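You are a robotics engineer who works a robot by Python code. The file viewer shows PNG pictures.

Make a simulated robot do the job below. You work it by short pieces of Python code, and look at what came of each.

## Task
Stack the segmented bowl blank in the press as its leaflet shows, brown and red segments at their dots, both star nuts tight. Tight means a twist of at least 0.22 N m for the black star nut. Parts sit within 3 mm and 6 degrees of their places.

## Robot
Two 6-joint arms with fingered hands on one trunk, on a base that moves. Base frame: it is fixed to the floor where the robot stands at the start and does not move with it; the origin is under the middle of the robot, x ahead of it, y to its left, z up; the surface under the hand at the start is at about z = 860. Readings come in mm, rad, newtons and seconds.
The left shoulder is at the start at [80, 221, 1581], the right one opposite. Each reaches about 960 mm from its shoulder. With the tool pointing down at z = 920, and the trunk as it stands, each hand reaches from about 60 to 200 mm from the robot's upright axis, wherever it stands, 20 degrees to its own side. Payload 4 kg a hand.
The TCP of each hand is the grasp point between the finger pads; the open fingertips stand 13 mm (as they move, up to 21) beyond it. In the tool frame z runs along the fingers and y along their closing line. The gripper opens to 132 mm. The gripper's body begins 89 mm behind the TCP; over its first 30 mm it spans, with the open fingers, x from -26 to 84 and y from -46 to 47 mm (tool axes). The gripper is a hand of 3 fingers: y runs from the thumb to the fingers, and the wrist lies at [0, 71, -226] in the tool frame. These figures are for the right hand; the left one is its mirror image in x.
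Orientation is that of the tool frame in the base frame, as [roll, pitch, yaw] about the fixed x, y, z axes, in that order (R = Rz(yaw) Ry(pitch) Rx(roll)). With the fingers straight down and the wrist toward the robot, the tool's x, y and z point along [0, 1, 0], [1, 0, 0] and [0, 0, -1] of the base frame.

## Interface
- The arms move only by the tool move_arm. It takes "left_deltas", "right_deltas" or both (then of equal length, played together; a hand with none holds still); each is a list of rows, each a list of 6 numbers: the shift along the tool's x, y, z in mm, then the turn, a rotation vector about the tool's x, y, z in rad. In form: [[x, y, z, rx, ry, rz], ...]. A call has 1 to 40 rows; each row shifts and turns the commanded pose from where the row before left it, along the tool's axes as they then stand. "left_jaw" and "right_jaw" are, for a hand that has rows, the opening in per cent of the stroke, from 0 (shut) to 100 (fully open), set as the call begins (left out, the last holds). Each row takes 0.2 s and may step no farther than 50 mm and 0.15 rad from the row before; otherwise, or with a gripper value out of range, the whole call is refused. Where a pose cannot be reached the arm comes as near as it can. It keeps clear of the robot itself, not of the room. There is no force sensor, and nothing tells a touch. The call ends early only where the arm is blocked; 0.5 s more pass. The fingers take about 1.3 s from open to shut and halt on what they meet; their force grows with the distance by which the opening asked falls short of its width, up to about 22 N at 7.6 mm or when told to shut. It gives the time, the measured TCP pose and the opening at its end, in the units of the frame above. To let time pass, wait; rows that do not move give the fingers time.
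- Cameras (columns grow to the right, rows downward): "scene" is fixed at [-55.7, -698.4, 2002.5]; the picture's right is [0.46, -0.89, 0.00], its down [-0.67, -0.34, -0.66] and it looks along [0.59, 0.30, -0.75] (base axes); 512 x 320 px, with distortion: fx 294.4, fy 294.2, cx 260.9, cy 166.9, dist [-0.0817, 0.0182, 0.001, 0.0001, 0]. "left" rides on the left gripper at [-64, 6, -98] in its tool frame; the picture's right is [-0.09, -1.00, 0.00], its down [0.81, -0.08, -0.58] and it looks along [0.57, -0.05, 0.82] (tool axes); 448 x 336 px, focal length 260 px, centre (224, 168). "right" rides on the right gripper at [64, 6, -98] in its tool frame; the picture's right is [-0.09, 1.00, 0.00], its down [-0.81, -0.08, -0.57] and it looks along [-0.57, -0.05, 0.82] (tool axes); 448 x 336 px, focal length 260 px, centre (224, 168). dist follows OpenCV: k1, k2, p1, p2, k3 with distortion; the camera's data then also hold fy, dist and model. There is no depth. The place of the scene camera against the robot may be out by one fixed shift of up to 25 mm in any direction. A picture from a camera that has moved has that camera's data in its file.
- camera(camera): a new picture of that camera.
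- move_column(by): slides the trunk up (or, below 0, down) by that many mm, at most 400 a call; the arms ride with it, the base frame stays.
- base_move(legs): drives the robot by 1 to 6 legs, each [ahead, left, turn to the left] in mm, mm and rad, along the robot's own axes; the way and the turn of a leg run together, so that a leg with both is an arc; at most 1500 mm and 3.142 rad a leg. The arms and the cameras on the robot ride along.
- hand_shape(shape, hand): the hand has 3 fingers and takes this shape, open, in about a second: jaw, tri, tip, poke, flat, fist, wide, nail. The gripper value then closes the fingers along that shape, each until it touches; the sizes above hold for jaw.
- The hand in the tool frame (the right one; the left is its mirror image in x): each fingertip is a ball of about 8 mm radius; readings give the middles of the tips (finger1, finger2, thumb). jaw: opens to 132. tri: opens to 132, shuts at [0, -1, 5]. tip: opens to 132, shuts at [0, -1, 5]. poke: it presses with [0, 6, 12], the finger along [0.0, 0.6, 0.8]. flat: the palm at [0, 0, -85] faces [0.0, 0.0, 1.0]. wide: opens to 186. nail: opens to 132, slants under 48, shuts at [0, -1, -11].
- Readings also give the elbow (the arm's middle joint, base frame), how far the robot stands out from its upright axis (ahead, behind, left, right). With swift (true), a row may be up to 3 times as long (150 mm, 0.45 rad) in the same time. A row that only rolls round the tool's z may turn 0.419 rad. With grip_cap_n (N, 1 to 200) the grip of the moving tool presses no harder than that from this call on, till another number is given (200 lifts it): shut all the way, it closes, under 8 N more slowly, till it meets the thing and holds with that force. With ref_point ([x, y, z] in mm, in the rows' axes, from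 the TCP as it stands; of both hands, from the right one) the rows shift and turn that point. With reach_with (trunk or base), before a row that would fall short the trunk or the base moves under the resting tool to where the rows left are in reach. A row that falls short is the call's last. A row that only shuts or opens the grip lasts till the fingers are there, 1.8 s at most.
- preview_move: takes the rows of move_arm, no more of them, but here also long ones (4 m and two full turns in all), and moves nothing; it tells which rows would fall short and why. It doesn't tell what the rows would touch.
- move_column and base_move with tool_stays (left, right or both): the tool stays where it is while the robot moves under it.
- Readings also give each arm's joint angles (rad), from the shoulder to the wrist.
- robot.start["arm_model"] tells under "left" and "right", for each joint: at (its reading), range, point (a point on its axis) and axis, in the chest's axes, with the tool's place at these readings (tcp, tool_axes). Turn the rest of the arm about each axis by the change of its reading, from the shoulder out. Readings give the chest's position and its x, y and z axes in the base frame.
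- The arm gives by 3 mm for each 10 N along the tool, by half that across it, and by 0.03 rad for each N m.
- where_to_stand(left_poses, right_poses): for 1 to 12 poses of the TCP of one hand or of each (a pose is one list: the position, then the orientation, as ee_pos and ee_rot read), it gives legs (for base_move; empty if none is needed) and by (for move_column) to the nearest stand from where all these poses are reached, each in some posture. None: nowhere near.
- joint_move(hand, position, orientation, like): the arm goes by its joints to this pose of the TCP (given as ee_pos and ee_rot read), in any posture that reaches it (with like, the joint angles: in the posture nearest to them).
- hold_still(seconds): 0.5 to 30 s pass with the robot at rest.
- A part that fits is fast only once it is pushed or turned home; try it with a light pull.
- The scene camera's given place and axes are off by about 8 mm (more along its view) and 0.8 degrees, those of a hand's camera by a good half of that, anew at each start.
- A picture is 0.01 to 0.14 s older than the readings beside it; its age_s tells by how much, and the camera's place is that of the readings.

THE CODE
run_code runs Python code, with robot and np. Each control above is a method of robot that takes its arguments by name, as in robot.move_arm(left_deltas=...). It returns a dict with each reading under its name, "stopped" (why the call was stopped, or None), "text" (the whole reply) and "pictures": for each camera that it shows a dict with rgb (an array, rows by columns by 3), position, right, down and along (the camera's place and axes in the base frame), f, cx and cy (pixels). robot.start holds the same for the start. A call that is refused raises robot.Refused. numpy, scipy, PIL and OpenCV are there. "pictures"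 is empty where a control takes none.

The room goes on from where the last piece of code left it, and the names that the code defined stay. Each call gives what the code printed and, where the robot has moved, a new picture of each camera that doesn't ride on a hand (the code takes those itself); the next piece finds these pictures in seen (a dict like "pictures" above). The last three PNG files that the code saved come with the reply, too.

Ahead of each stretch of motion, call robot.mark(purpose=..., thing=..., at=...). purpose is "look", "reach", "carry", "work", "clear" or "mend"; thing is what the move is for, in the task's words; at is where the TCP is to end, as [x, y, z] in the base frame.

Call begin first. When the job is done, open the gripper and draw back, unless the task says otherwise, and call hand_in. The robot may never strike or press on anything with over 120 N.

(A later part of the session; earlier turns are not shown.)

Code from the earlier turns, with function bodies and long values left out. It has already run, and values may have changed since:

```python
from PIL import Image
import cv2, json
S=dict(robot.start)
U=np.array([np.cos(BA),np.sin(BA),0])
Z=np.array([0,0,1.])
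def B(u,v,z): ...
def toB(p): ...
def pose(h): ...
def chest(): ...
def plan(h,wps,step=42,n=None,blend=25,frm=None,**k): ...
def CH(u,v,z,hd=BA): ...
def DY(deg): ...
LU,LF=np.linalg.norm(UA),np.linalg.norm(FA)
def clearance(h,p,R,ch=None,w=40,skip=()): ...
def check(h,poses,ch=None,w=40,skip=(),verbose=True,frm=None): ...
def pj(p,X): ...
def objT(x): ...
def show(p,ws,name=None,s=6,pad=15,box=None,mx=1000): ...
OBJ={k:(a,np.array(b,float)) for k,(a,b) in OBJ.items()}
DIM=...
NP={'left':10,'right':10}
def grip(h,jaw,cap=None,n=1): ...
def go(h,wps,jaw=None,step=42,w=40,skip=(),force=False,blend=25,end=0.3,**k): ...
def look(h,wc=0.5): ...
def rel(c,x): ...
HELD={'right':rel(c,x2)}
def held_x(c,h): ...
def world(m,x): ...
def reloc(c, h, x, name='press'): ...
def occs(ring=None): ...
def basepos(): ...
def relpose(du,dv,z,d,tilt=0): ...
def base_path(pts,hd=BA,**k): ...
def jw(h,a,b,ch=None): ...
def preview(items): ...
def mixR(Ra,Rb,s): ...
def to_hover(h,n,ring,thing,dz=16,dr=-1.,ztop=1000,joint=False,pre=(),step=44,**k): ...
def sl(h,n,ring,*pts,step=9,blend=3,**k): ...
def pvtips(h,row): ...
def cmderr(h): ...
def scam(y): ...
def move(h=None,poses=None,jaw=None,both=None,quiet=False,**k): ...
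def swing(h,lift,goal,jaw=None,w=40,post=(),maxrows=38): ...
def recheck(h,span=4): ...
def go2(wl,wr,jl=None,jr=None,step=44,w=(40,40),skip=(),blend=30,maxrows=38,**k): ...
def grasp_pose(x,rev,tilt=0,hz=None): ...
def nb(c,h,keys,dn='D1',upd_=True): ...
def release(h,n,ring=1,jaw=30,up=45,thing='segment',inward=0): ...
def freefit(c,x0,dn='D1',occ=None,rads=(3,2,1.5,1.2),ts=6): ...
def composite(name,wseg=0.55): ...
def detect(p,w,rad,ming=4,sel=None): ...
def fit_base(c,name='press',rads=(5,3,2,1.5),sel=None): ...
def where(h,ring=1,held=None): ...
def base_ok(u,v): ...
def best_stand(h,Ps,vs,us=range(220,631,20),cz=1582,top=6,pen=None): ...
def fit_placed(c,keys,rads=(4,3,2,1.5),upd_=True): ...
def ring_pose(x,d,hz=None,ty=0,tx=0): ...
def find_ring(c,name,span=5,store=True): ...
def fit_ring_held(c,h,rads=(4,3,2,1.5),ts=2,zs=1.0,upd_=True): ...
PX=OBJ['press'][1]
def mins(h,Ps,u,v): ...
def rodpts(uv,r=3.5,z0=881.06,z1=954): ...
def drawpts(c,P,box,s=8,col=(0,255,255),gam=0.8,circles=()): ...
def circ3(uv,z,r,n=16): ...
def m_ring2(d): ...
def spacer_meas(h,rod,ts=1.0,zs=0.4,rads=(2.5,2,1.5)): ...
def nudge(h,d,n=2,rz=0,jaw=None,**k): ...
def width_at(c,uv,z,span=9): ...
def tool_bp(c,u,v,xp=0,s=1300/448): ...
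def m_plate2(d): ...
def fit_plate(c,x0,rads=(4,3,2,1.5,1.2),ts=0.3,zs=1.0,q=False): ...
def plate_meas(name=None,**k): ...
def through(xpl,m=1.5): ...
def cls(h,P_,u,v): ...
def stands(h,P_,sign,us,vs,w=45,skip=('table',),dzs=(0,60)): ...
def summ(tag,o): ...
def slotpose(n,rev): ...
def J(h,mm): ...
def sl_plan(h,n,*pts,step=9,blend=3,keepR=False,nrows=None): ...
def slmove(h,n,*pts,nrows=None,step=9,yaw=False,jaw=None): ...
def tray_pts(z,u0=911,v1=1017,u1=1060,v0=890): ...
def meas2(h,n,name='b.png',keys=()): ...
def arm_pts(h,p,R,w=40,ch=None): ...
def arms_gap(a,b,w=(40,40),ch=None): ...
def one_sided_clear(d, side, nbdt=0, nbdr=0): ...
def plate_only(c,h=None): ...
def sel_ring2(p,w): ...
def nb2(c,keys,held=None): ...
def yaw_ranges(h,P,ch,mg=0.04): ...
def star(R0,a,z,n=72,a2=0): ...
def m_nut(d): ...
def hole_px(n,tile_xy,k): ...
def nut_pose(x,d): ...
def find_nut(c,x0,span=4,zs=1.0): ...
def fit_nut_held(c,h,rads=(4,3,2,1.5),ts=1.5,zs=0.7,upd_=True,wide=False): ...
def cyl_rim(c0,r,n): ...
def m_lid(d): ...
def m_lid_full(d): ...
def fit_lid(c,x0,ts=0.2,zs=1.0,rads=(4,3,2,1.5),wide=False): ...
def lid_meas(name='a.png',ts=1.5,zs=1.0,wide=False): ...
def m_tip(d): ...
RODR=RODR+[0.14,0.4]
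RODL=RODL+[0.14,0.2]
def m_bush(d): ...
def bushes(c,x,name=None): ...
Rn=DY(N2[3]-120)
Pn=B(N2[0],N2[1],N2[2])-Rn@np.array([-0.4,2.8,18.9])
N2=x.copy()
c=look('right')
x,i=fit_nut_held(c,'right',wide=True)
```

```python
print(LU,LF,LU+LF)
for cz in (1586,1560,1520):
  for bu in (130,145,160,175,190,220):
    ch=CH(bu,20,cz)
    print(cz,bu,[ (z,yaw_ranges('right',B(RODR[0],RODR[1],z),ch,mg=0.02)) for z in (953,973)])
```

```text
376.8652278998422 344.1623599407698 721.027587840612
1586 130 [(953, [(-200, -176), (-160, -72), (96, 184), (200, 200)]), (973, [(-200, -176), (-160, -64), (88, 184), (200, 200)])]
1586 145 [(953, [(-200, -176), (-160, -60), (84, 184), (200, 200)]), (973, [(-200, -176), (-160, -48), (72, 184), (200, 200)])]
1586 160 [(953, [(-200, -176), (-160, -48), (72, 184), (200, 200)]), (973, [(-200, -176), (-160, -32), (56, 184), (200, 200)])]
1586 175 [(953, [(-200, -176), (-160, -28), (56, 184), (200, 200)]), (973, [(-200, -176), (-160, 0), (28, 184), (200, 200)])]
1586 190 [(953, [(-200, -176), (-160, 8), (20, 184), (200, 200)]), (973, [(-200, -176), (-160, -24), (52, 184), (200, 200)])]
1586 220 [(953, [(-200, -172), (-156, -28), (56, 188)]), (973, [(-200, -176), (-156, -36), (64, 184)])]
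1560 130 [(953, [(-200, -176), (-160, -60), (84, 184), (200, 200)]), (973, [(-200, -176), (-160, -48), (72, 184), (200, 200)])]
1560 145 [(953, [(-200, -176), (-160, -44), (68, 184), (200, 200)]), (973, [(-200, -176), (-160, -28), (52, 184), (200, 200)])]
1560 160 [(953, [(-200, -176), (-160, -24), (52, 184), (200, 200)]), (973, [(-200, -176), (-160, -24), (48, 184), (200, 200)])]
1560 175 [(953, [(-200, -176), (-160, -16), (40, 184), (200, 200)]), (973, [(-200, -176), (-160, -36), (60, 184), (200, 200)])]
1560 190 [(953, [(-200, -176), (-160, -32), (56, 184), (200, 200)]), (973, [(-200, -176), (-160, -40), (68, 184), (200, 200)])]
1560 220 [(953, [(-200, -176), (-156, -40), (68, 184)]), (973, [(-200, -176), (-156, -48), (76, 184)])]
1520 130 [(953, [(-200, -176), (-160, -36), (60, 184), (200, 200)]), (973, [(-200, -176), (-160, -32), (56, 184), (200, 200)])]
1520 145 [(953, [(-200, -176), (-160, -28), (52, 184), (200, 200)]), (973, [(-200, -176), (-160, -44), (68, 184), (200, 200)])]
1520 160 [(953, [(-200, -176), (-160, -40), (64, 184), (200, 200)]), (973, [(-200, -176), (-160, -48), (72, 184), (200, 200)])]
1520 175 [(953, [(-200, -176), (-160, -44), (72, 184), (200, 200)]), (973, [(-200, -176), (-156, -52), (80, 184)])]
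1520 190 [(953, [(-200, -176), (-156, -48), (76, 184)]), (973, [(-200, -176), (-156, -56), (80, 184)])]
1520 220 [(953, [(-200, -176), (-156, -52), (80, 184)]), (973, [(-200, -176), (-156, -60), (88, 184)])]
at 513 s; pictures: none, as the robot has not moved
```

```python
p,R=pose('right')
pe=relpose(460,-60,1020,-100)
a=plan('right',[(p+60*Z,R),(B(1110,1040,1000),DY(-108)),pe],step=40,blend=30,end=0.4,start=0.25)
print(check('right',a,w=30,skip=('table',)), [toB(q[0]) for q in a])
pl=pose('left'); b0=basepos(); b1=np.array([185,20.])
for s in np.linspace(0,1,11):
    bu,bv=b0+(b1-b0)*s; ch=CH(bu,bv,1582); sh=B(bu,bv,0)-B(*b0,0)
    print(round(bu),round(bv),base_ok(bu,bv),clearance('left',pl[0]+sh,pl[1],ch,30,('table',)),clearance('right',pe[0]+sh,pe[1],ch,30,('table',)))
```

```text
right rows 9 dq 0.17 margin 0.30 clear 35 ('wall', 34, 0) q [-0.22, -0.01, 1.81, 0.64, -1.49, 2.02]
True [array([1154.16, 1068.26,  884.41]), array([1154.16, 1068.26,  904.97]), array([1149.25, 1065.12,  936.5 ]), array([1133.89, 1055.29,  965.3 ]), array([1114.84, 1041.9 ,  990.29]), array([1093.08, 1020.49, 1005.25]), array([1071.06,  995.22, 1012.33]), array([1055.65,  977.5 , 1017.21]), array([1046.85,  967.37, 1020.  ])]
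587 1027 True (np.float64(61.933725817692945), 'leafb1', 21) (np.float64(75.34312037711771), 'samp5', 34)
547 927 True (np.float64(96.04271491176483), 'leafb1', 21) (np.float64(73.34724091711188), 'samp4', 34)
506 826 True (np.float64(133.34395705774068), 'leafb1', 22) (np.float64(106.3324113831271), 'samp4', 34)
466 725 True (np.float64(167.42689606648543), 'leafb0', 21) (np.float64(142.93398325550288), 'samp4', 34)
426 624 True (np.float64(129.25096841867986), 'tray', 21) (np.float64(89.38574918241655), 'bowl', 0)
386 524 True (np.float64(120.45960609616836), 'tray', 21) (np.float64(87.50595027781492), 'bowl', 0)
346 423 True (np.float64(146.21107359872235), 'tray', 21) (np.float64(112.20876637262538), 'bowl', 0)
306 322 True (np.float64(196.44424550797368), 'tray', 11) (np.float64(112.43148053770432), 'plate2', 0)
265 221 True (np.float64(257.1679713020359), 'bowl', 28) (np.float64(59.621002773379814), 'rodL', 0)
225 121 True (np.float64(236.28663575372133), 'bowl', 28) (np.float64(65.4337729015595), 'knob', 0)
185 20 True (np.float64(259.05670023190885), 'bowl', 26) (np.float64(76.80037106654638), 'plate2', 0)
at 513 s; pictures: none, as the robot has not moved
```

```python
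robot.mark(purpose='carry',thing='black star nuts',at=[float(v) for v in B(RODR[0],RODR[1],1010)])
assert preview({'right':a}); move('right',a)
c=look('right'); x,i=fit_nut_held(c,'right'); im1=show(c,world(m_nut(DIM['nut']),x),box=(100,60,380,270),mx=700)
assert S['right_gripper_width']>24
base_path([(190,15)])
c=look('right'); x,i=fit_nut_held(c,'right',upd_=False); im2=show(c,world(m_nut(DIM['nut']),x),box=(100,60,380,270),mx=700)
cl=look('left'); xl,i=fit_nut_held(cl,'left',upd_=False,ts=3); im3=show(cl,world(m_nut(DIM['nut']),xl),box=(80,60,360,270),mx=700)
Image.fromarray(np.vstack([np.hstack([im1,im2]),np.hstack([im3,im3*0])])).save('a.png'); print(S['left_fingertips'],S['right_fingertips'])
```

```text
right t 515.6 atB [1048.24  965.67 1022.9 ] err [ 1.39 -1.7   2.9 ] 0.012 w 29.6
nut held [1046.21  963.32 1007.35   22.82    0.3    -1.51] in tool [-0.91  2.88 15.68] change [ 0.61 -0.25  0.37  0.67 -1.5  -0.21] 101 75 0.24
t 521.3 base [204.98  34.07] -0.185 L [632.04 529.65 998.8 ] R [ 665.03  -20.65 1022.1 ]
nut held [ 663.51  -22.53 1006.75   24.36   -1.04   -0.52] in tool [-0.83  2.48 15.54] change [ 0.14  0.39  0.15  0.37 -1.29  0.91] 102 73 0.3
nut held [634.93 534.11 980.46  21.57   0.17  -1.87] in tool [-4.33  1.45 17.69] change [ 0.13  0.77  0.75 -0.23  0.53 -0.38] 98 63 0.3
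[[-11.9, 21.1, 4.0], [13.1, 18.8, 4.9], [-0.1, -20.7, 4.8]] [[12.3, 21.0, 4.8], [-11.7, 22.2, 4.8], [-0.8, -23.6, 4.6]]
at 521 s; pictures: scene, a.png
```

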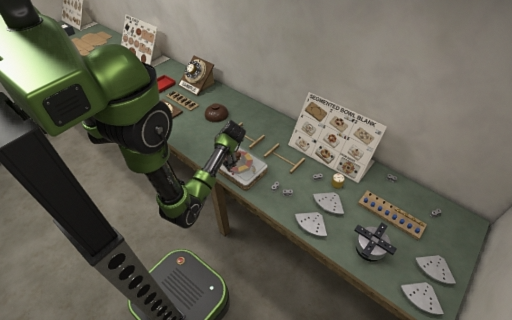

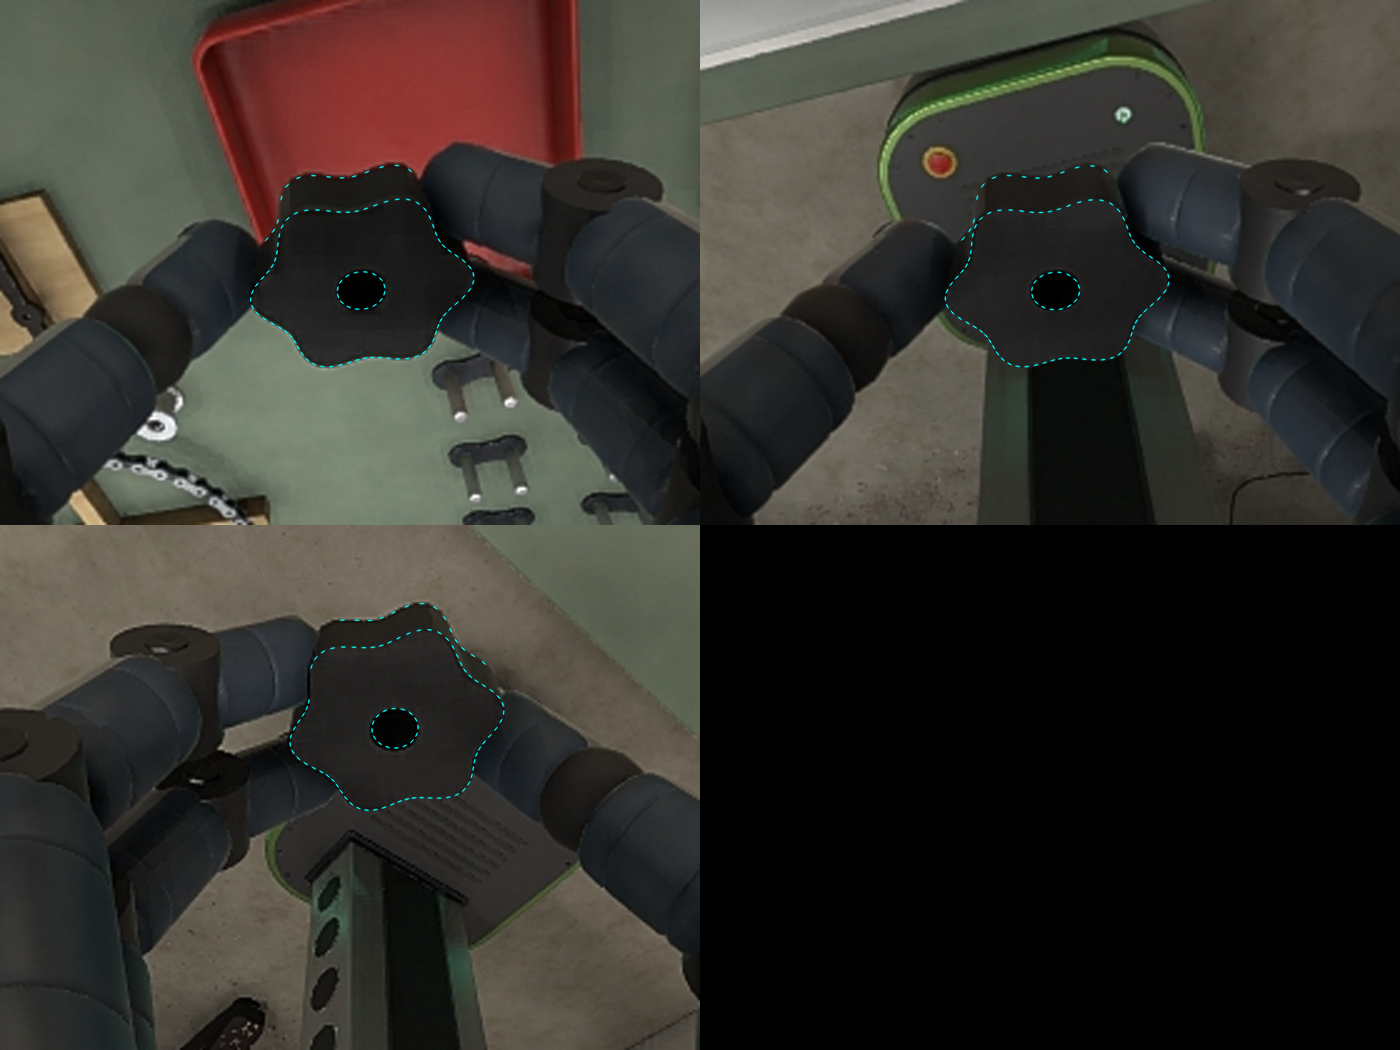

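```python
ch=chest(); print(toB(ch[0]))
for h,rod in (('left',RODL),('right',RODR)):
    for z in (951,962,972,1005):
        print(h,z,yaw_ranges(h,B(rod[0],rod[1],z),ch,mg=0.03))
print(DIM['nut'], HELD)
```

```text
[ 206.31   37.34 1581.5 ]
left 951 [(-188, -40), (8, 156), (172, 200)]
left 962 [(-188, -40), (8, 156), (172, 200)]
left 972 [(-188, -56), (24, 156), (172, 200)]
left 1005 [(-188, -76), (44, 156), (172, 200)]
right 951 [(-200, -176), (-160, -24), (48, 184), (200, 200)]
right 962 [(-200, -176), (-160, -36), (56, 184), (200, 200)]
right 972 [(-200, -176), (-160, -40), (64, 184), (200, 200)]
right 1005 [(-200, -176), (-160, -52), (76, 184), (200, 200)]
[17.4   1.6  11.25 20.05  4.05  0.05] {'right': (array([-0.91,  2.88, 15.68]), array([[ 0.84, -0.54, -0.02],
       [-0.54, -0.84,  0.01],
       [-0.03,  0.  , -1.  ]])), 'left': (array([-3.8 ,  0.88, 18.44]), array([[-0.98, -0.2 ,  0.02],
       [-0.2 ,  0.98,  0.01],
       [-0.02,  0.  , -1.  ]]))}
at 521 s; pictures: none, as the robot has not moved
```

```python
HELD['left']=rel(cl,xl)
ROD={'left':RODL,'right':RODR}
def nut_tcp(h,zb,d,off=(0,0),rod=None,level=False):
    rod=ROD[h] if rod is None else rod; R=DY(d); t,Rl=HELD[h]
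    return B(rod[0]+off[0],rod[1]+off[1],zb)-R@t,R
D0={'left':152,'right':-58}
wl=[(B(720,330,1020),DY(138)),nut_tcp('left',995,D0['left'])]; wr=[nut_tcp('right',995,D0['right'])]
go2(wl,wr,w=(28,30),step=42)
def nut_meas(h,ims=None,updh=False,ts=1.5):
    c=look(h); x,i=fit_nut_held(c,h,upd_=updh,ts=ts)
    x=held_x(c,h); t,Ro=objT(x); sp=np.array([t+Ro@[0,0,14],B(PX[0],PX[1],950),B(PX[0],PX[1],963),B(*RODL,930),B(*RODR,930)]); sr=np.array([21,13,19,11.5,11.5])
    def sel(p,w):
        o=p['position']; d=w[0]-o; d/=np.linalg.norm(d,axis=1)[:,None]; v=sp-o; tt=d@v.T; return ~((((v*v).sum(1)[None]-tt*tt)<sr**2)).any(1)
    c['occ']=occs(); xp,ip=fit_base(c,'plate2',sel=sel); c=reloc(c,h,xp,'plate2'); x=held_x(c,h)
    print('>>',h,'nut - rod',x[:2]-ROD[h],'bottom z %.1f'%x[2],'yaw %.1f'%x[3],'tilt',x[4:])
    m,_,_=composite('plate2'); w=world(m,OBJ['plate2'][1]); k=sel(c,w); w=tuple(a[k] for a in w)
    im=np.maximum(show(c,w,box=(0,0,448,336),mx=1200),show(dict(c,occ=[]),world(m_nut(DIM['nut']),x),box=(0,0,448,336),mx=1200))
    for q in pj(c,np.vstack([circ3(RODL,954.7,3),circ3(RODR,954.7,3),circ3(RODL,935.5,8),circ3(RODR,935.5,8)]))*1200/448: cv2.circle(im,tuple(((q-.5)*16).astype(int).tolist()),14,(255,0,255),-1,cv2.LINE_AA,4)
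    if ims: Image.fromarray(im).save(ims)
    return c,x
cr,xr=nut_meas('right','a.png'); cl,xl=nut_meas('left','b.png')
```

```text
left rows 13 dq 0.14 margin 0.14 clear 46 ('rodL', 21, 11) q [-0.28, 0.18, 1.56, 0.18, -1.05, 2.86]
right rows 13 dq 0.07 margin 0.08 clear 43 ('rodR', 0, 10) q [-0.04, 0.39, 1.25, 0.66, -1.93, 1.24]
hands apart 112 step 42
left t 525.3 atB [ 767.86  119.84 1012.4 ] err [-2.16  1.13 -0.29] 0.002 w 26.8
right t 525.3 atB [ 770.98  -81.36 1011.2 ] err [ 0.97 -1.09  0.52] 0.002 w 28.6
nut held [771.61 -83.98 995.51  64.07  -0.31  -0.32] in tool [-0.67  2.46 15.59] change [-0.02  0.48  0.09 -0.31 -0.06  1.01] 95 58 0.3
plate2 off [-0.12  0.44  0.02  0.04  0.02  0.02] 179 135 0.22 own 77 sd [0.14 0.08 0.24]
>> right nut - rod [ 0.87 -1.7 ] bottom z 995.4 yaw 64.3 tilt [-0.27 -1.32]
nut held [769.43 125.08 995.64  50.33  -0.47  -1.41] in tool [-4.54  1.24 17.5 ] change [ 0.29  0.08  0.19  0.17 -0.85  0.5 ] 97 73 0.2
plate2 off [-0.5   0.3   0.59  0.01 -0.02 -0.01] 214 170 0.16 own 124 sd [0.08 0.17 0.19]
>> left nut - rod [-1.09  1.47] bottom z 994.9 yaw 50.2 tilt [ 0.41 -1.91]
at 525 s; pictures: scene, a.png, b.png
```

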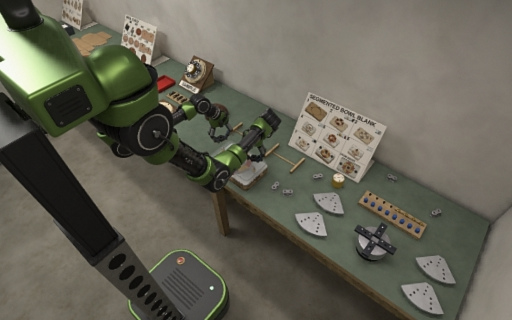

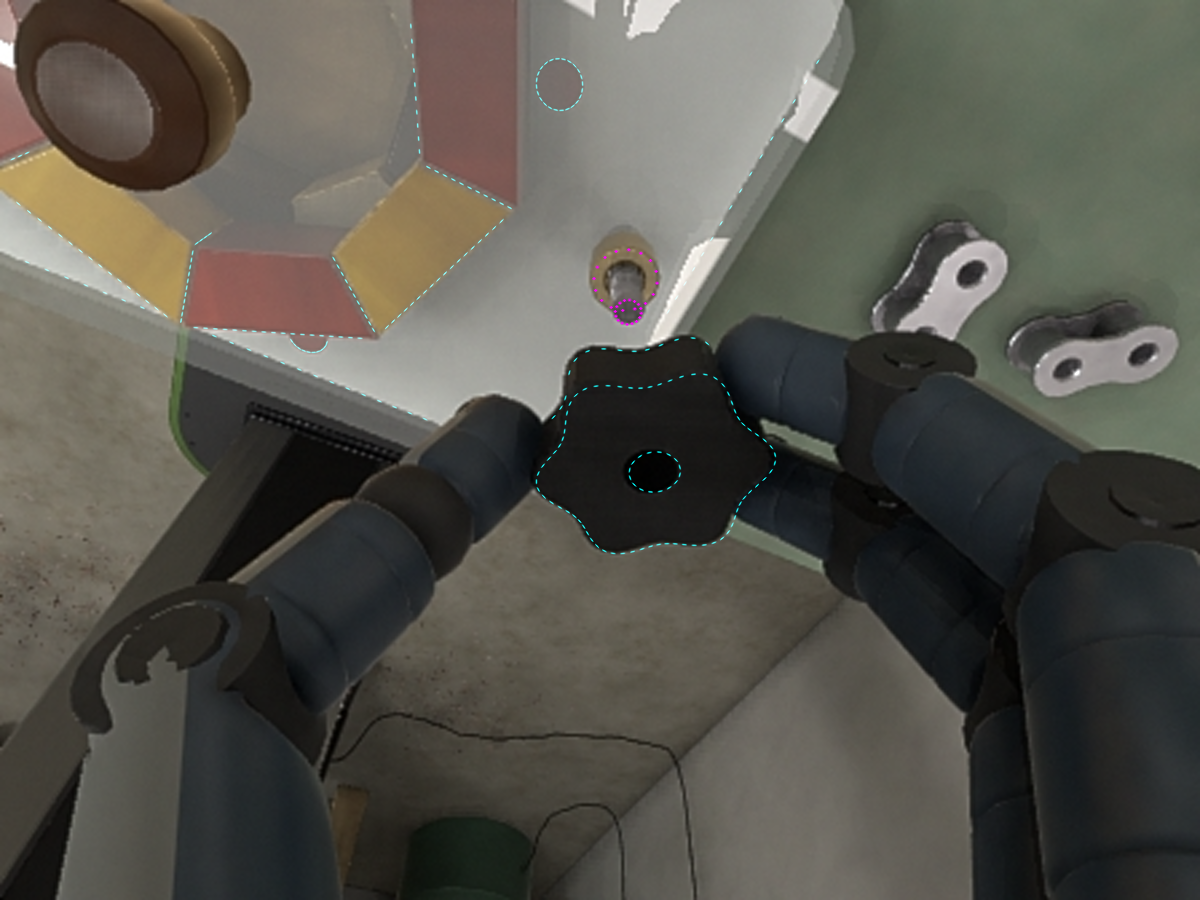

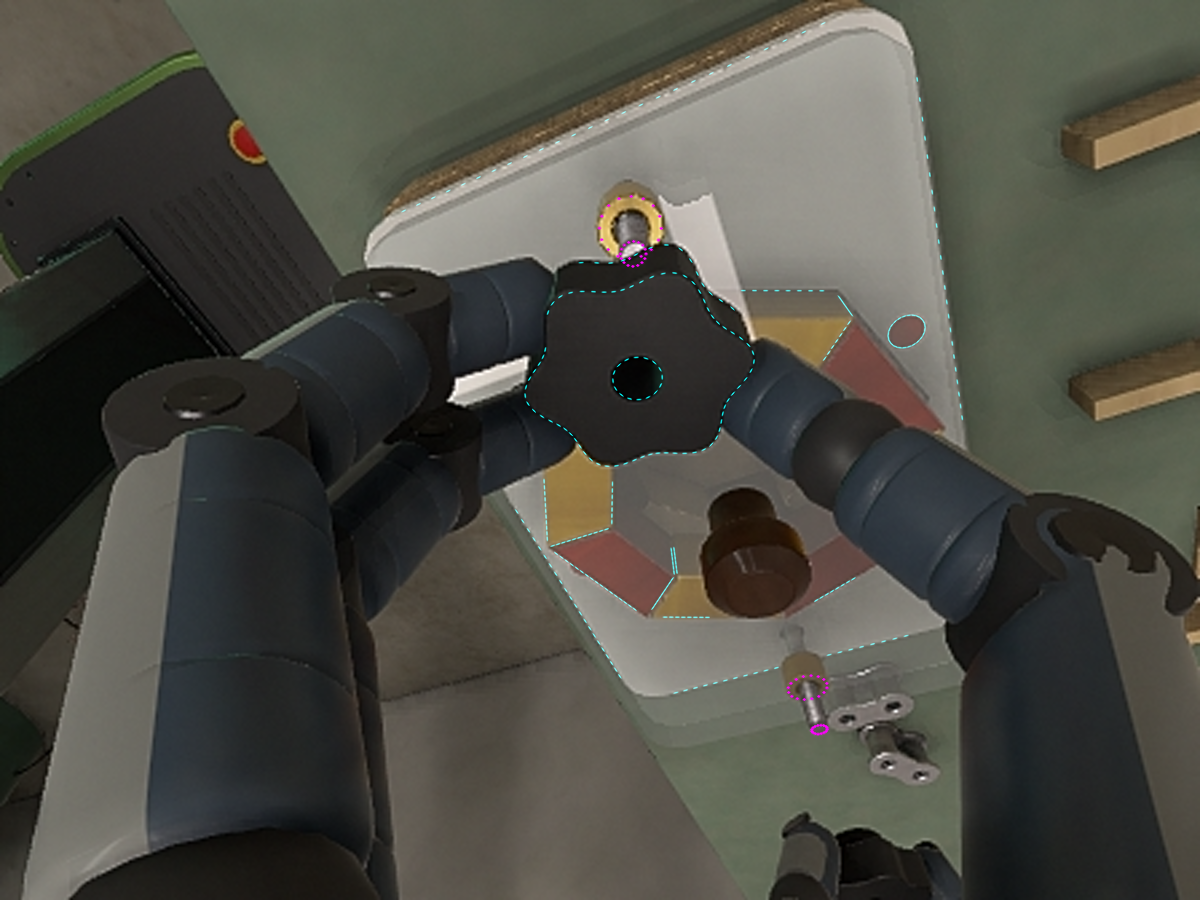

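```python
x_,i=fit_nut_held(cr,'right',upd_=True); xr=held_x(cr,'right'); x_,i=fit_nut_held(cl,'left',upd_=True)
robot.mark(purpose='carry',thing='black star nut (right rod)',at=[float(v) for v in B(RODR[0],RODR[1],966)])
nudge('right',[RODR[0]-xr[0],RODR[1]-xr[1],962-xr[2]],4)
cr,xr=nut_meas('right','a.png')
cl,xl=nut_meas('left',None)
def side(c,x,name,box=None,rod=None,s=14):
    t,Ro=objT(x); q=pj(c,t)[0]; box=box or (int(q[0]-40),int(max(0,min(q[1]-35,336-70))),int(q[0]+40),int(max(0,min(q[1]-35,336-70))+70))
    im=cv2.resize(np.ascontiguousarray(c['rgb'][box[1]:box[3],box[0]:box[2]]),None,fx=s,fy=s,interpolation=cv2.INTER_CUBIC)
    im=(255*(im/255.)**0.7).astype(np.uint8)
    th=np.linspace(0,2*np.pi,28,endpoint=False)
    for P,col in ((circ3(rod,954.7,3),(255,0,255)),(circ3(rod,935.5,8),(255,0,255)),(t+np.c_[8*np.cos(th),8*np.sin(th),0*th]@Ro.T,(0,255,255)),(world(m_nut(DIM['nut']),x)[0],(0,255,0))):
        for q in (pj(c,P)-box[:2])*s: cv2.circle(im,tuple(((q-.5)*16).astype(int).tolist()),22,col,-1,cv2.LINE_AA,4)
    Image.fromarray(im).save(name)
side(cl,xr,'b.png',rod=RODR)
```

```text
nut held [771.62 -84.4  995.52  64.03  -0.33  -0.31] in tool [-0.67  2.46 15.59] change [-0.02  0.48  0.09 -0.31 -0.06  1.01] 95 58 0.3
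nut held [769.97 124.76 995.08  50.33  -0.45  -1.41] in tool [-4.54  1.24 17.5 ] change [ 0.29  0.08  0.19  0.17 -0.85  0.5 ] 97 73 0.2
right t 526.7 atB [769.55 -79.52 977.1 ] err [-0.48  1.18 -0.48] 0.007 w 28.6
nut held [770.31 -81.84 961.89  64.52  -1.51   0.12] in tool [-0.81  2.67 15.76] change [-0.   -0.25 -0.17  0.47 -0.97  0.79] 95 71 0.24
plate2 off [0.06 0.49 0.15 0.03 0.01 0.02] 132 107 0.21 own 60 sd [0.13 0.08 0.22]
>> right nut - rod [-0.58  1.13] bottom z 961.9 yaw 64.0 tilt [-0.56 -0.66]
nut held [769.72 125.08 995.69  51.36  -1.73  -1.64] in tool [-4.47  0.97 17.55] change [ 0.21 -0.18 -0.05  1.04 -1.27 -0.25] 95 58 0.34
plate2 off [-0.3  -0.07  0.34  0.06 -0.03  0.  ] 216 171 0.16 own 119 sd [0.08 0.15 0.18]
>> left nut - rod [-0.85  2.08] bottom z 995.5 yaw 50.3 tilt [-0.44 -1.42]
at 527 s; pictures: scene, a.png, b.png
```

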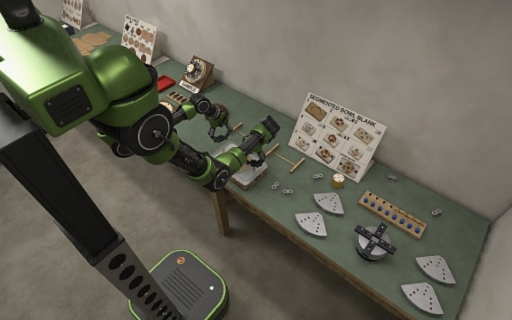

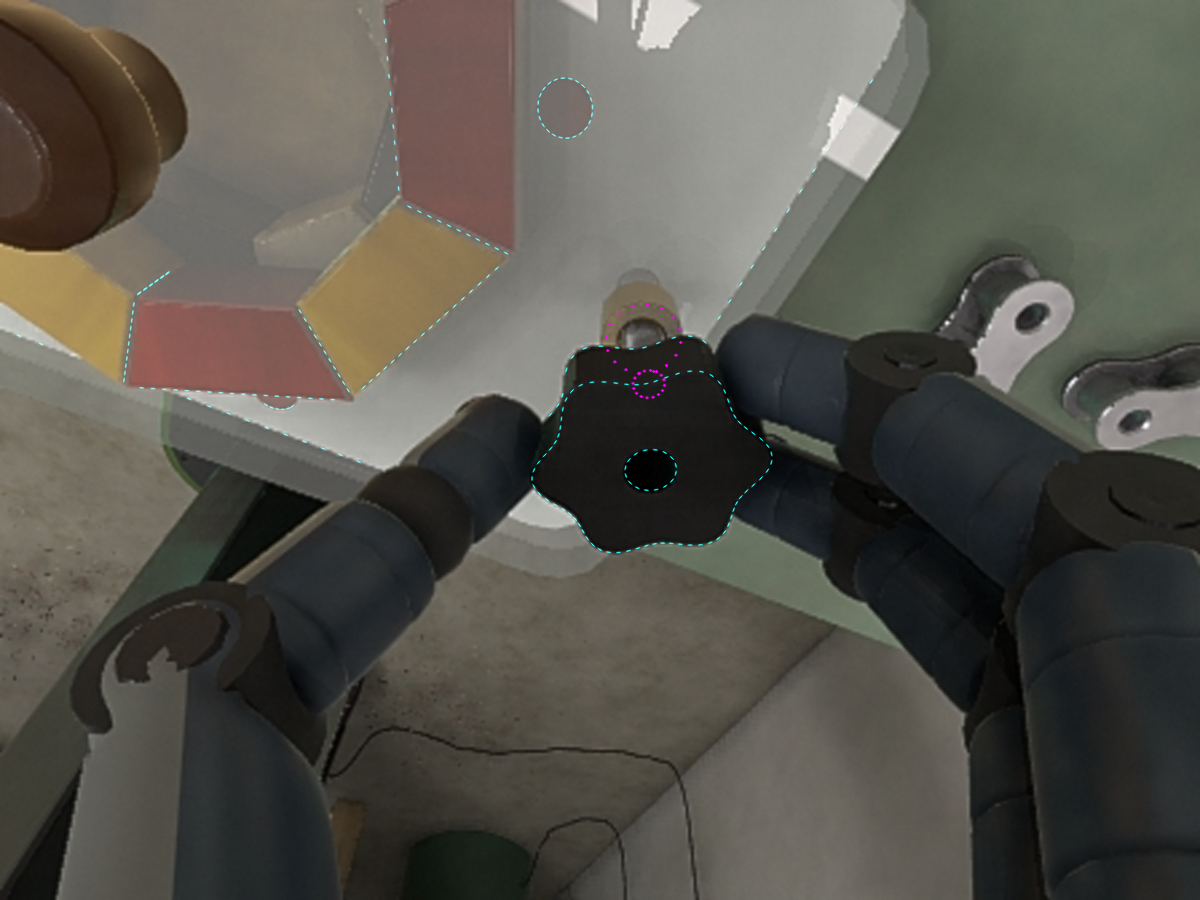

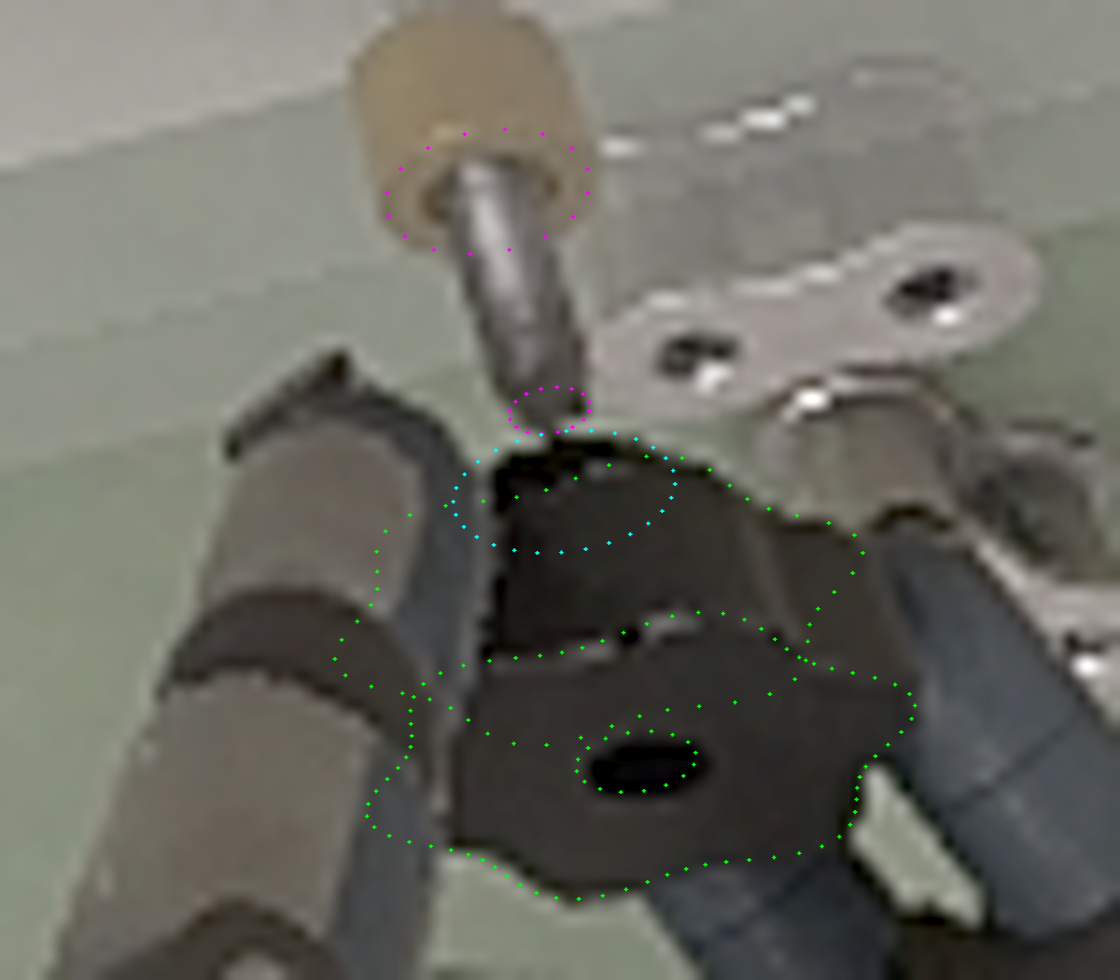

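```python
im=cv2.resize(np.ascontiguousarray(cl['rgb'][240:316,272:352]),None,fx=14,fy=14,interpolation=cv2.INTER_NEAREST); Image.fromarray((255*(im/255.)**0.6).astype(np.uint8)).save('a.png')
```

```text
at 527 s; pictures: a.png
```

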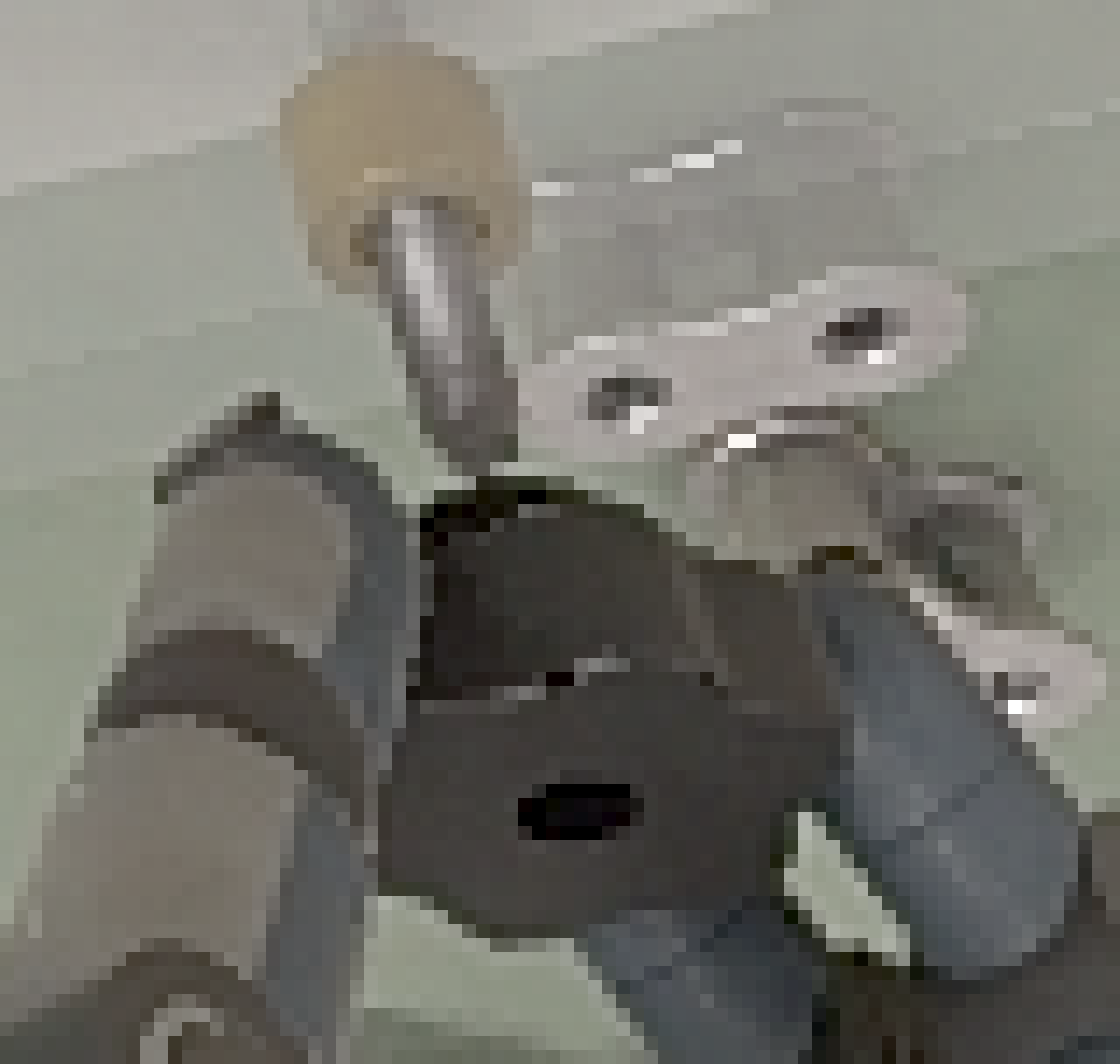

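```python
def lateral(c,rod,zs):
    X=B(rod[0],rod[1],zs[0]); e=np.cross(Z,X-c['position']); e/=np.linalg.norm(e)
    r=np.array([width_at(c,rod,z) for z in zs]); return toB(e)[:2],r
e,r=lateral(cl,RODR,[942,944,946,948,950,952]); print(e,r.mean(1),r[:,1]-r[:,0])
def hole_c(c,X,r=7):
    q=pj(c,X)[0]; g=c['rgb'].astype(float).mean(2); ys,xs=np.mgrid[0:336,0:448]; m=((xs+.5-q[0])/r)**2+((ys+.5-q[1])/(r*0.7))**2<1
    bg=np.percentile(g[m],75); w=np.clip(bg*0.8-g,0,None)*m; return np.array([(w*(xs+.5)).sum(),(w*(ys+.5)).sum()])/w.sum(),q
t,Ro=objT(xr); top=t+Ro@[0,0,20.05]; qc,q0=hole_c(cl,top); print(qc,q0)
ray=cl['along']+cl['right']*(qc[0]-cl['cx'])/cl['f']+cl['down']*(qc[1]-cl['cy'])/cl['f']; P=cl['position']+ray*(top[2]-cl['position'][2])/ray[2]
print('top by side view',toB(P),'top by own',toB(top),'lateral',(toB(P)[:2]-RODR)@e,(toB(top)[:2]-RODR)@e)
# own camera at the earlier, higher picture and now
for nm in ('r%d'%(NP['right']-1),'r%d'%NP['right']): print(nm)
e2,r2=lateral(cr,RODR,[930,932,934]); print(e2,r2.mean(1),r2[:,1]-r2[:,0])
```

```text
[ 1.   -0.05] [ 0.13 -0.15  0.23 -0.02  0.2   0.03] [7.75 7.6  7.65 7.55 7.8  7.55]
[313.31 297.95] [312.43 297.43]
top by side view [770.51 -83.46 981.98] top by own [769.91 -82.18 981.98] lateral -0.24316318075564808 -0.9123676320635185
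r146
r147
[ 0.57 -0.82] [-0.4   0.65  0.8 ] [9.8 8.3 8.7]
at 527 s; pictures: none, as the robot has not moved
```

```python
c=cr; x=xr.copy(); x[:3]+=[0.35,0.22,0.6]; HELD['right']=rel(c,x); print(HELD['right'][0])
nudge('right',[0.25,-1.2,-5],2)
cr,xr=nut_meas('right',None); cl,xl=nut_meas('left',None); side(cl,xr,'b.png',rod=RODR)
def side_top(c,x,rod):
    t,Ro=objT(x); top=t+Ro@[0,0,20.05]; qc,q0=hole_c(c,top); ray=c['along']+c['right']*(qc[0]-c['cx'])/c['f']+c['down']*(qc[1]-c['cy'])/c['f']; P=c['position']+ray*(top[2]-c['position'][2])/ray[2]
    print('top-rod: side',toB(P)[:2]-rod,'own',toB(top)[:2]-rod,'px',qc-q0)
side_top(cl,xr,RODR)
```

```text
[-0.25  2.46 14.99]
right t 527.4 atB [768.52 -80.88 971.8 ] err [-1.09 -0.04 -0.72] 0.001 w 28.6
nut held [769.99 -83.46 956.33  64.52  -1.72   0.06] in tool [-0.62  2.74 15.57] change [-0.15 -0.43 -0.58  0.47 -1.25  0.73] 90 69 0.21
plate2 off [-0.6   0.18  0.1   0.03  0.02  0.03] 131 104 0.25 own 55 sd [0.13 0.08 0.22]
>> right nut - rod [-0.11 -0.  ] bottom z 956.8 yaw 64.0 tilt [-0.5  -0.66]
nut held [769.72 125.11 995.72  51.27  -1.74  -1.71] in tool [-4.5   0.97 17.53] change [ 0.21 -0.16 -0.02  0.96 -1.28 -0.31] 95 58 0.31
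plate2 off [-0.24 -0.06  0.35  0.06 -0.02 -0.  ] 209 172 0.13 own 120 sd [0.08 0.15 0.18]
>> left nut - rod [-0.9   2.08] bottom z 995.4 yaw 50.3 tilt [-0.44 -1.42]
top-rod: side [-0.18 -0.45] own [-0.37 -0.13] px [0.26 0.12]
at 527 s; pictures: scene, b.png
```

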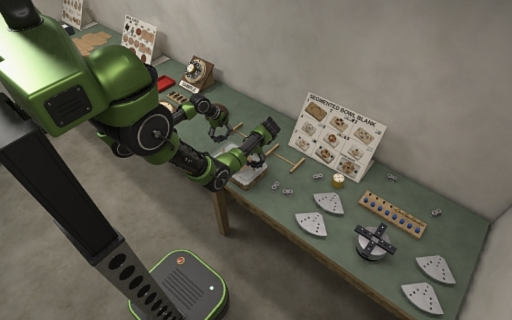

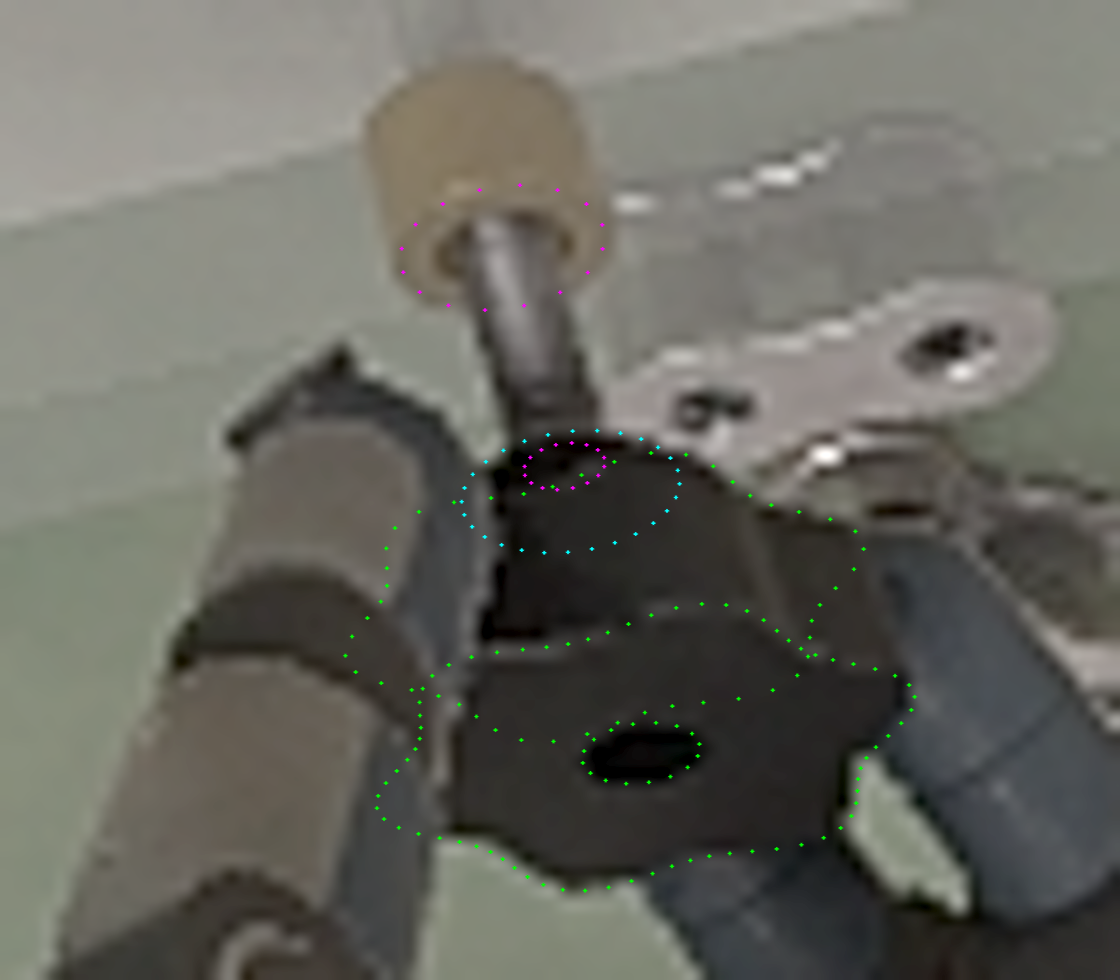

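```python
nudge('right',[0.25,0.1,-5.5],3)
cr,xr=nut_meas('right',None); cl,xl=nut_meas('left',None); side(cl,xr,'b.png',rod=RODR); side_top(cl,xr,RODR); print(S['right_fingertips'])
```

```text
right t 528.6 atB [770.04 -81.26 966.5 ] err [ 0.3  -0.37  0.17] 0.001 w 28.6
nut held [771.04 -84.03 950.58  64.58  -1.76   0.06] in tool [-0.61  2.76 15.55] change [-0.14 -0.45 -0.56  0.5  -1.29  0.73] 90 69 0.2
plate2 off [-0.16 -0.89 -0.33  0.04  0.02  0.02] 139 101 0.24 own 58 sd [0.12 0.08 0.21]
>> right nut - rod [0.49 0.5 ] bottom z 951.5 yaw 64.0 tilt [-0.49 -0.67]
nut held [769.64 125.09 995.75  51.18  -1.8   -1.81] in tool [-4.5   0.98 17.54] change [ 0.22 -0.15 -0.04  0.86 -1.34 -0.41] 95 60 0.3
plate2 off [-0.35 -0.12  0.33  0.06 -0.02 -0.  ] 203 169 0.14 own 115 sd [0.08 0.15 0.18]
>> left nut - rod [-0.89  2.12] bottom z 995.5 yaw 50.3 tilt [-0.45 -1.41]
top-rod: side [ 0.25 -0.11] own [0.23 0.36] px [0.11 0.24]
[[12.0, 21.8, 5.0], [-11.7, 22.2, 4.8], [-0.8, -23.6, 4.6]]
at 529 s; pictures: scene, b.png
```

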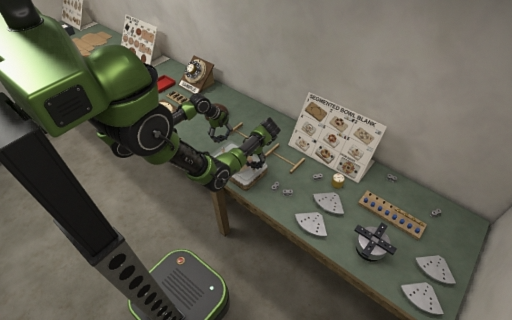

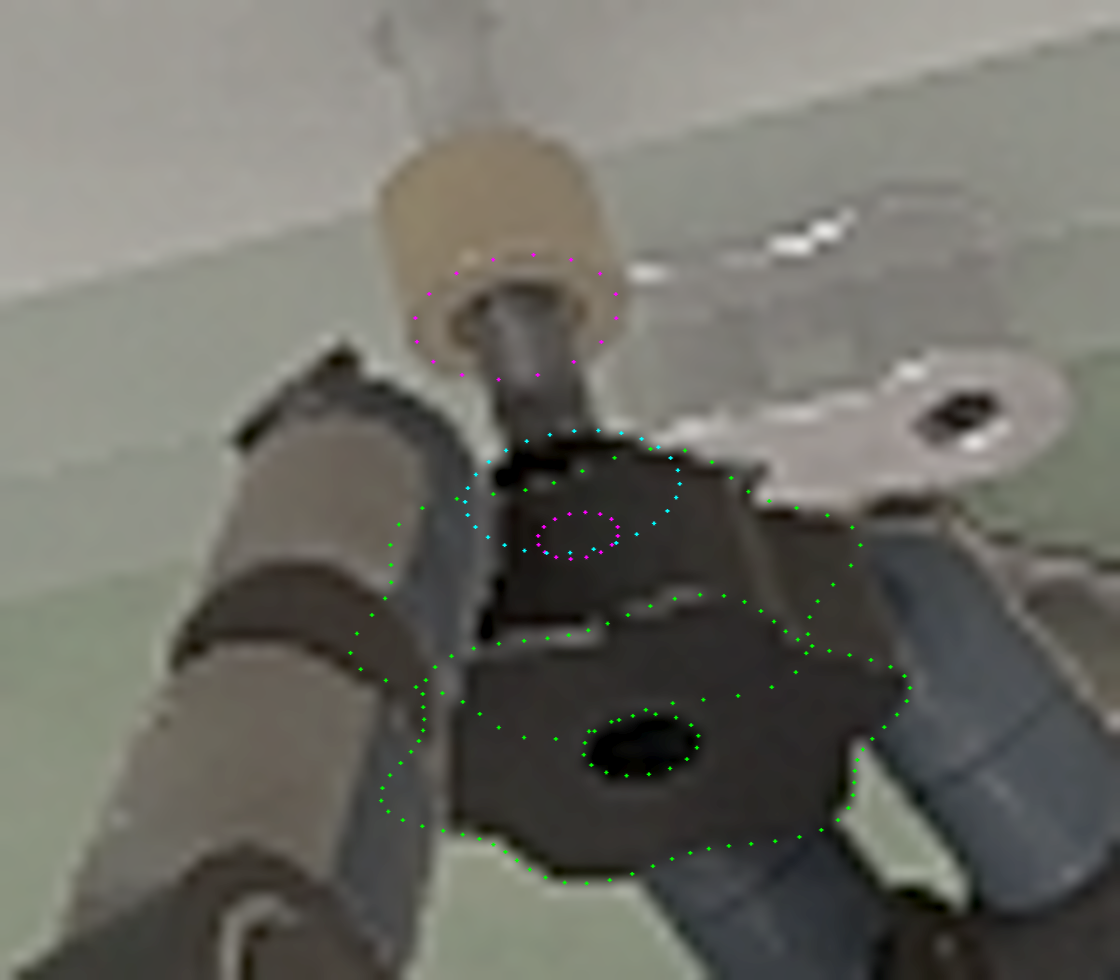

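```python
def both_meas(h='right'):
    global cr,xr,cl,xl
    cr,xr=nut_meas('right',None); cl,xl=nut_meas('left',None)
    if h=='right': side(cl,xr,'b.png',rod=RODR); side_top(cl,xr,RODR)
    else: side(cr,xl,'b.png',rod=RODL); side_top(cr,xl,RODL)
    print(S[h+'_fingertips'])
nudge('right',[-0.1,-0.1,-3.5],2); both_meas()
```

```text
right t 529.4 atB [768.95 -80.48 964.7 ] err [-1.04  0.12  1.71] 0.000 w 28.6
nut held [770.38 -83.4  948.21  64.72  -1.67   0.05] in tool [-0.58  2.74 15.53] change [-0.12 -0.41 -0.54  0.68 -1.2   0.72] 90 63 0.26
plate2 off [-0.21 -0.36 -0.29  0.03  0.01  0.02] 128 88 0.3 own 52 sd [0.14 0.09 0.22]
>> right nut - rod [-0.13  0.58] bottom z 949.1 yaw 64.0 tilt [-0.49 -0.67]
nut held [769.38 125.38 995.87  51.01  -2.03  -2.29] in tool [-4.64  1.33 17.38] change [-0.04  0.13  0.12  0.69 -1.57 -0.89] 94 64 0.31
plate2 off [-0.29 -0.16  0.33  0.06 -0.02 -0.  ] 202 173 0.12 own 116 sd [0.08 0.15 0.18]
>> left nut - rod [-0.96  2.16] bottom z 995.4 yaw 50.3 tilt [-0.45 -1.41]
top-rod: side [-0.35  0.04] own [-0.38  0.44] px [0.12 0.2 ]
[[12.0, 21.8, 5.0], [-11.7, 22.2, 4.8], [-0.8, -23.6, 4.6]]
at 529 s; pictures: scene, b.png
```

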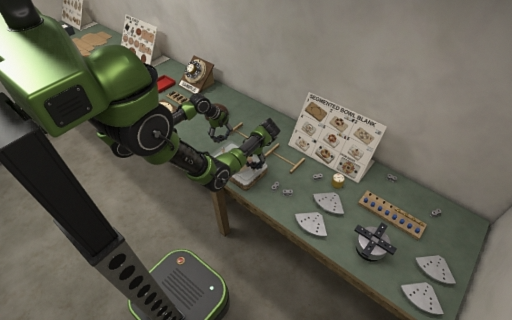

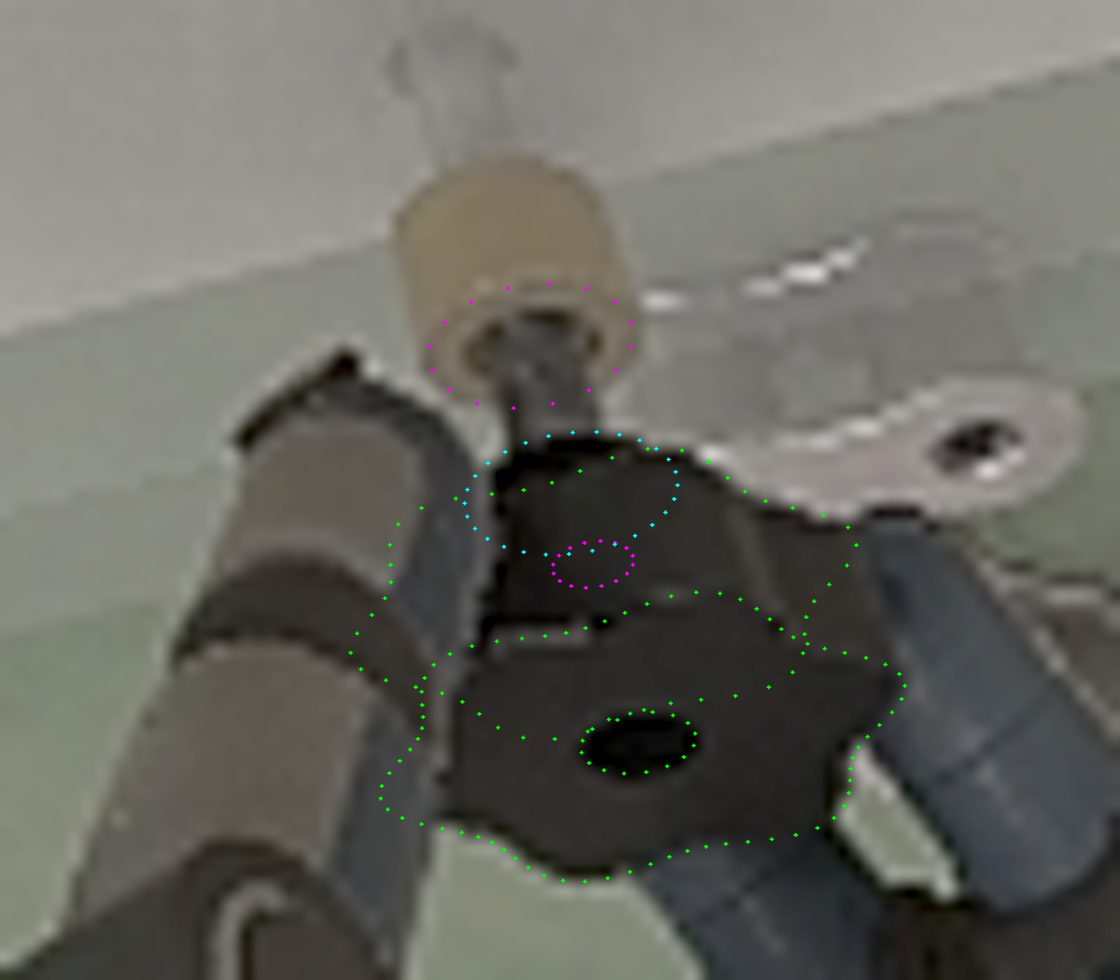

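```python
nudge('right',[0.1,-0.3,-4],2); both_meas()
```

```text
right t 530.1 atB [769.28 -79.69 960.9 ] err [-0.3   1.03  0.85] 0.001 w 28.6
nut held [770.32 -82.83 944.95  64.82  -1.62   0.36] in tool [-0.75  2.79 15.59] change [-0.24 -0.54 -0.6   0.76 -1.15  1.02] 93 72 0.22
plate2 off [-0.54  0.14  0.2   0.03  0.02  0.03] 122 95 0.22 own 47 sd [0.12 0.08 0.2 ]
>> right nut - rod [0.25 0.77] bottom z 945.4 yaw 64.0 tilt [-0.5  -0.66]
nut held [769.35 125.33 995.93  51.03  -2.25  -2.16] in tool [-4.61  1.37 17.36] change [-0.08  0.13  0.14  0.72 -1.79 -0.75] 93 63 0.33
plate2 off [-0.3  -0.17  0.34  0.06 -0.02 -0.  ] 204 171 0.13 own 116 sd [0.08 0.15 0.18]
>> left nut - rod [-0.92  2.13] bottom z 995.5 yaw 50.3 tilt [-0.45 -1.42]
top-rod: side [0.05 0.24] own [-0.01  0.64] px [0.14 0.19]
[[12.0, 21.8, 5.0], [-11.7, 22.2, 4.8], [-0.8, -23.6, 4.6]]
at 530 s; pictures: scene, b.png
```

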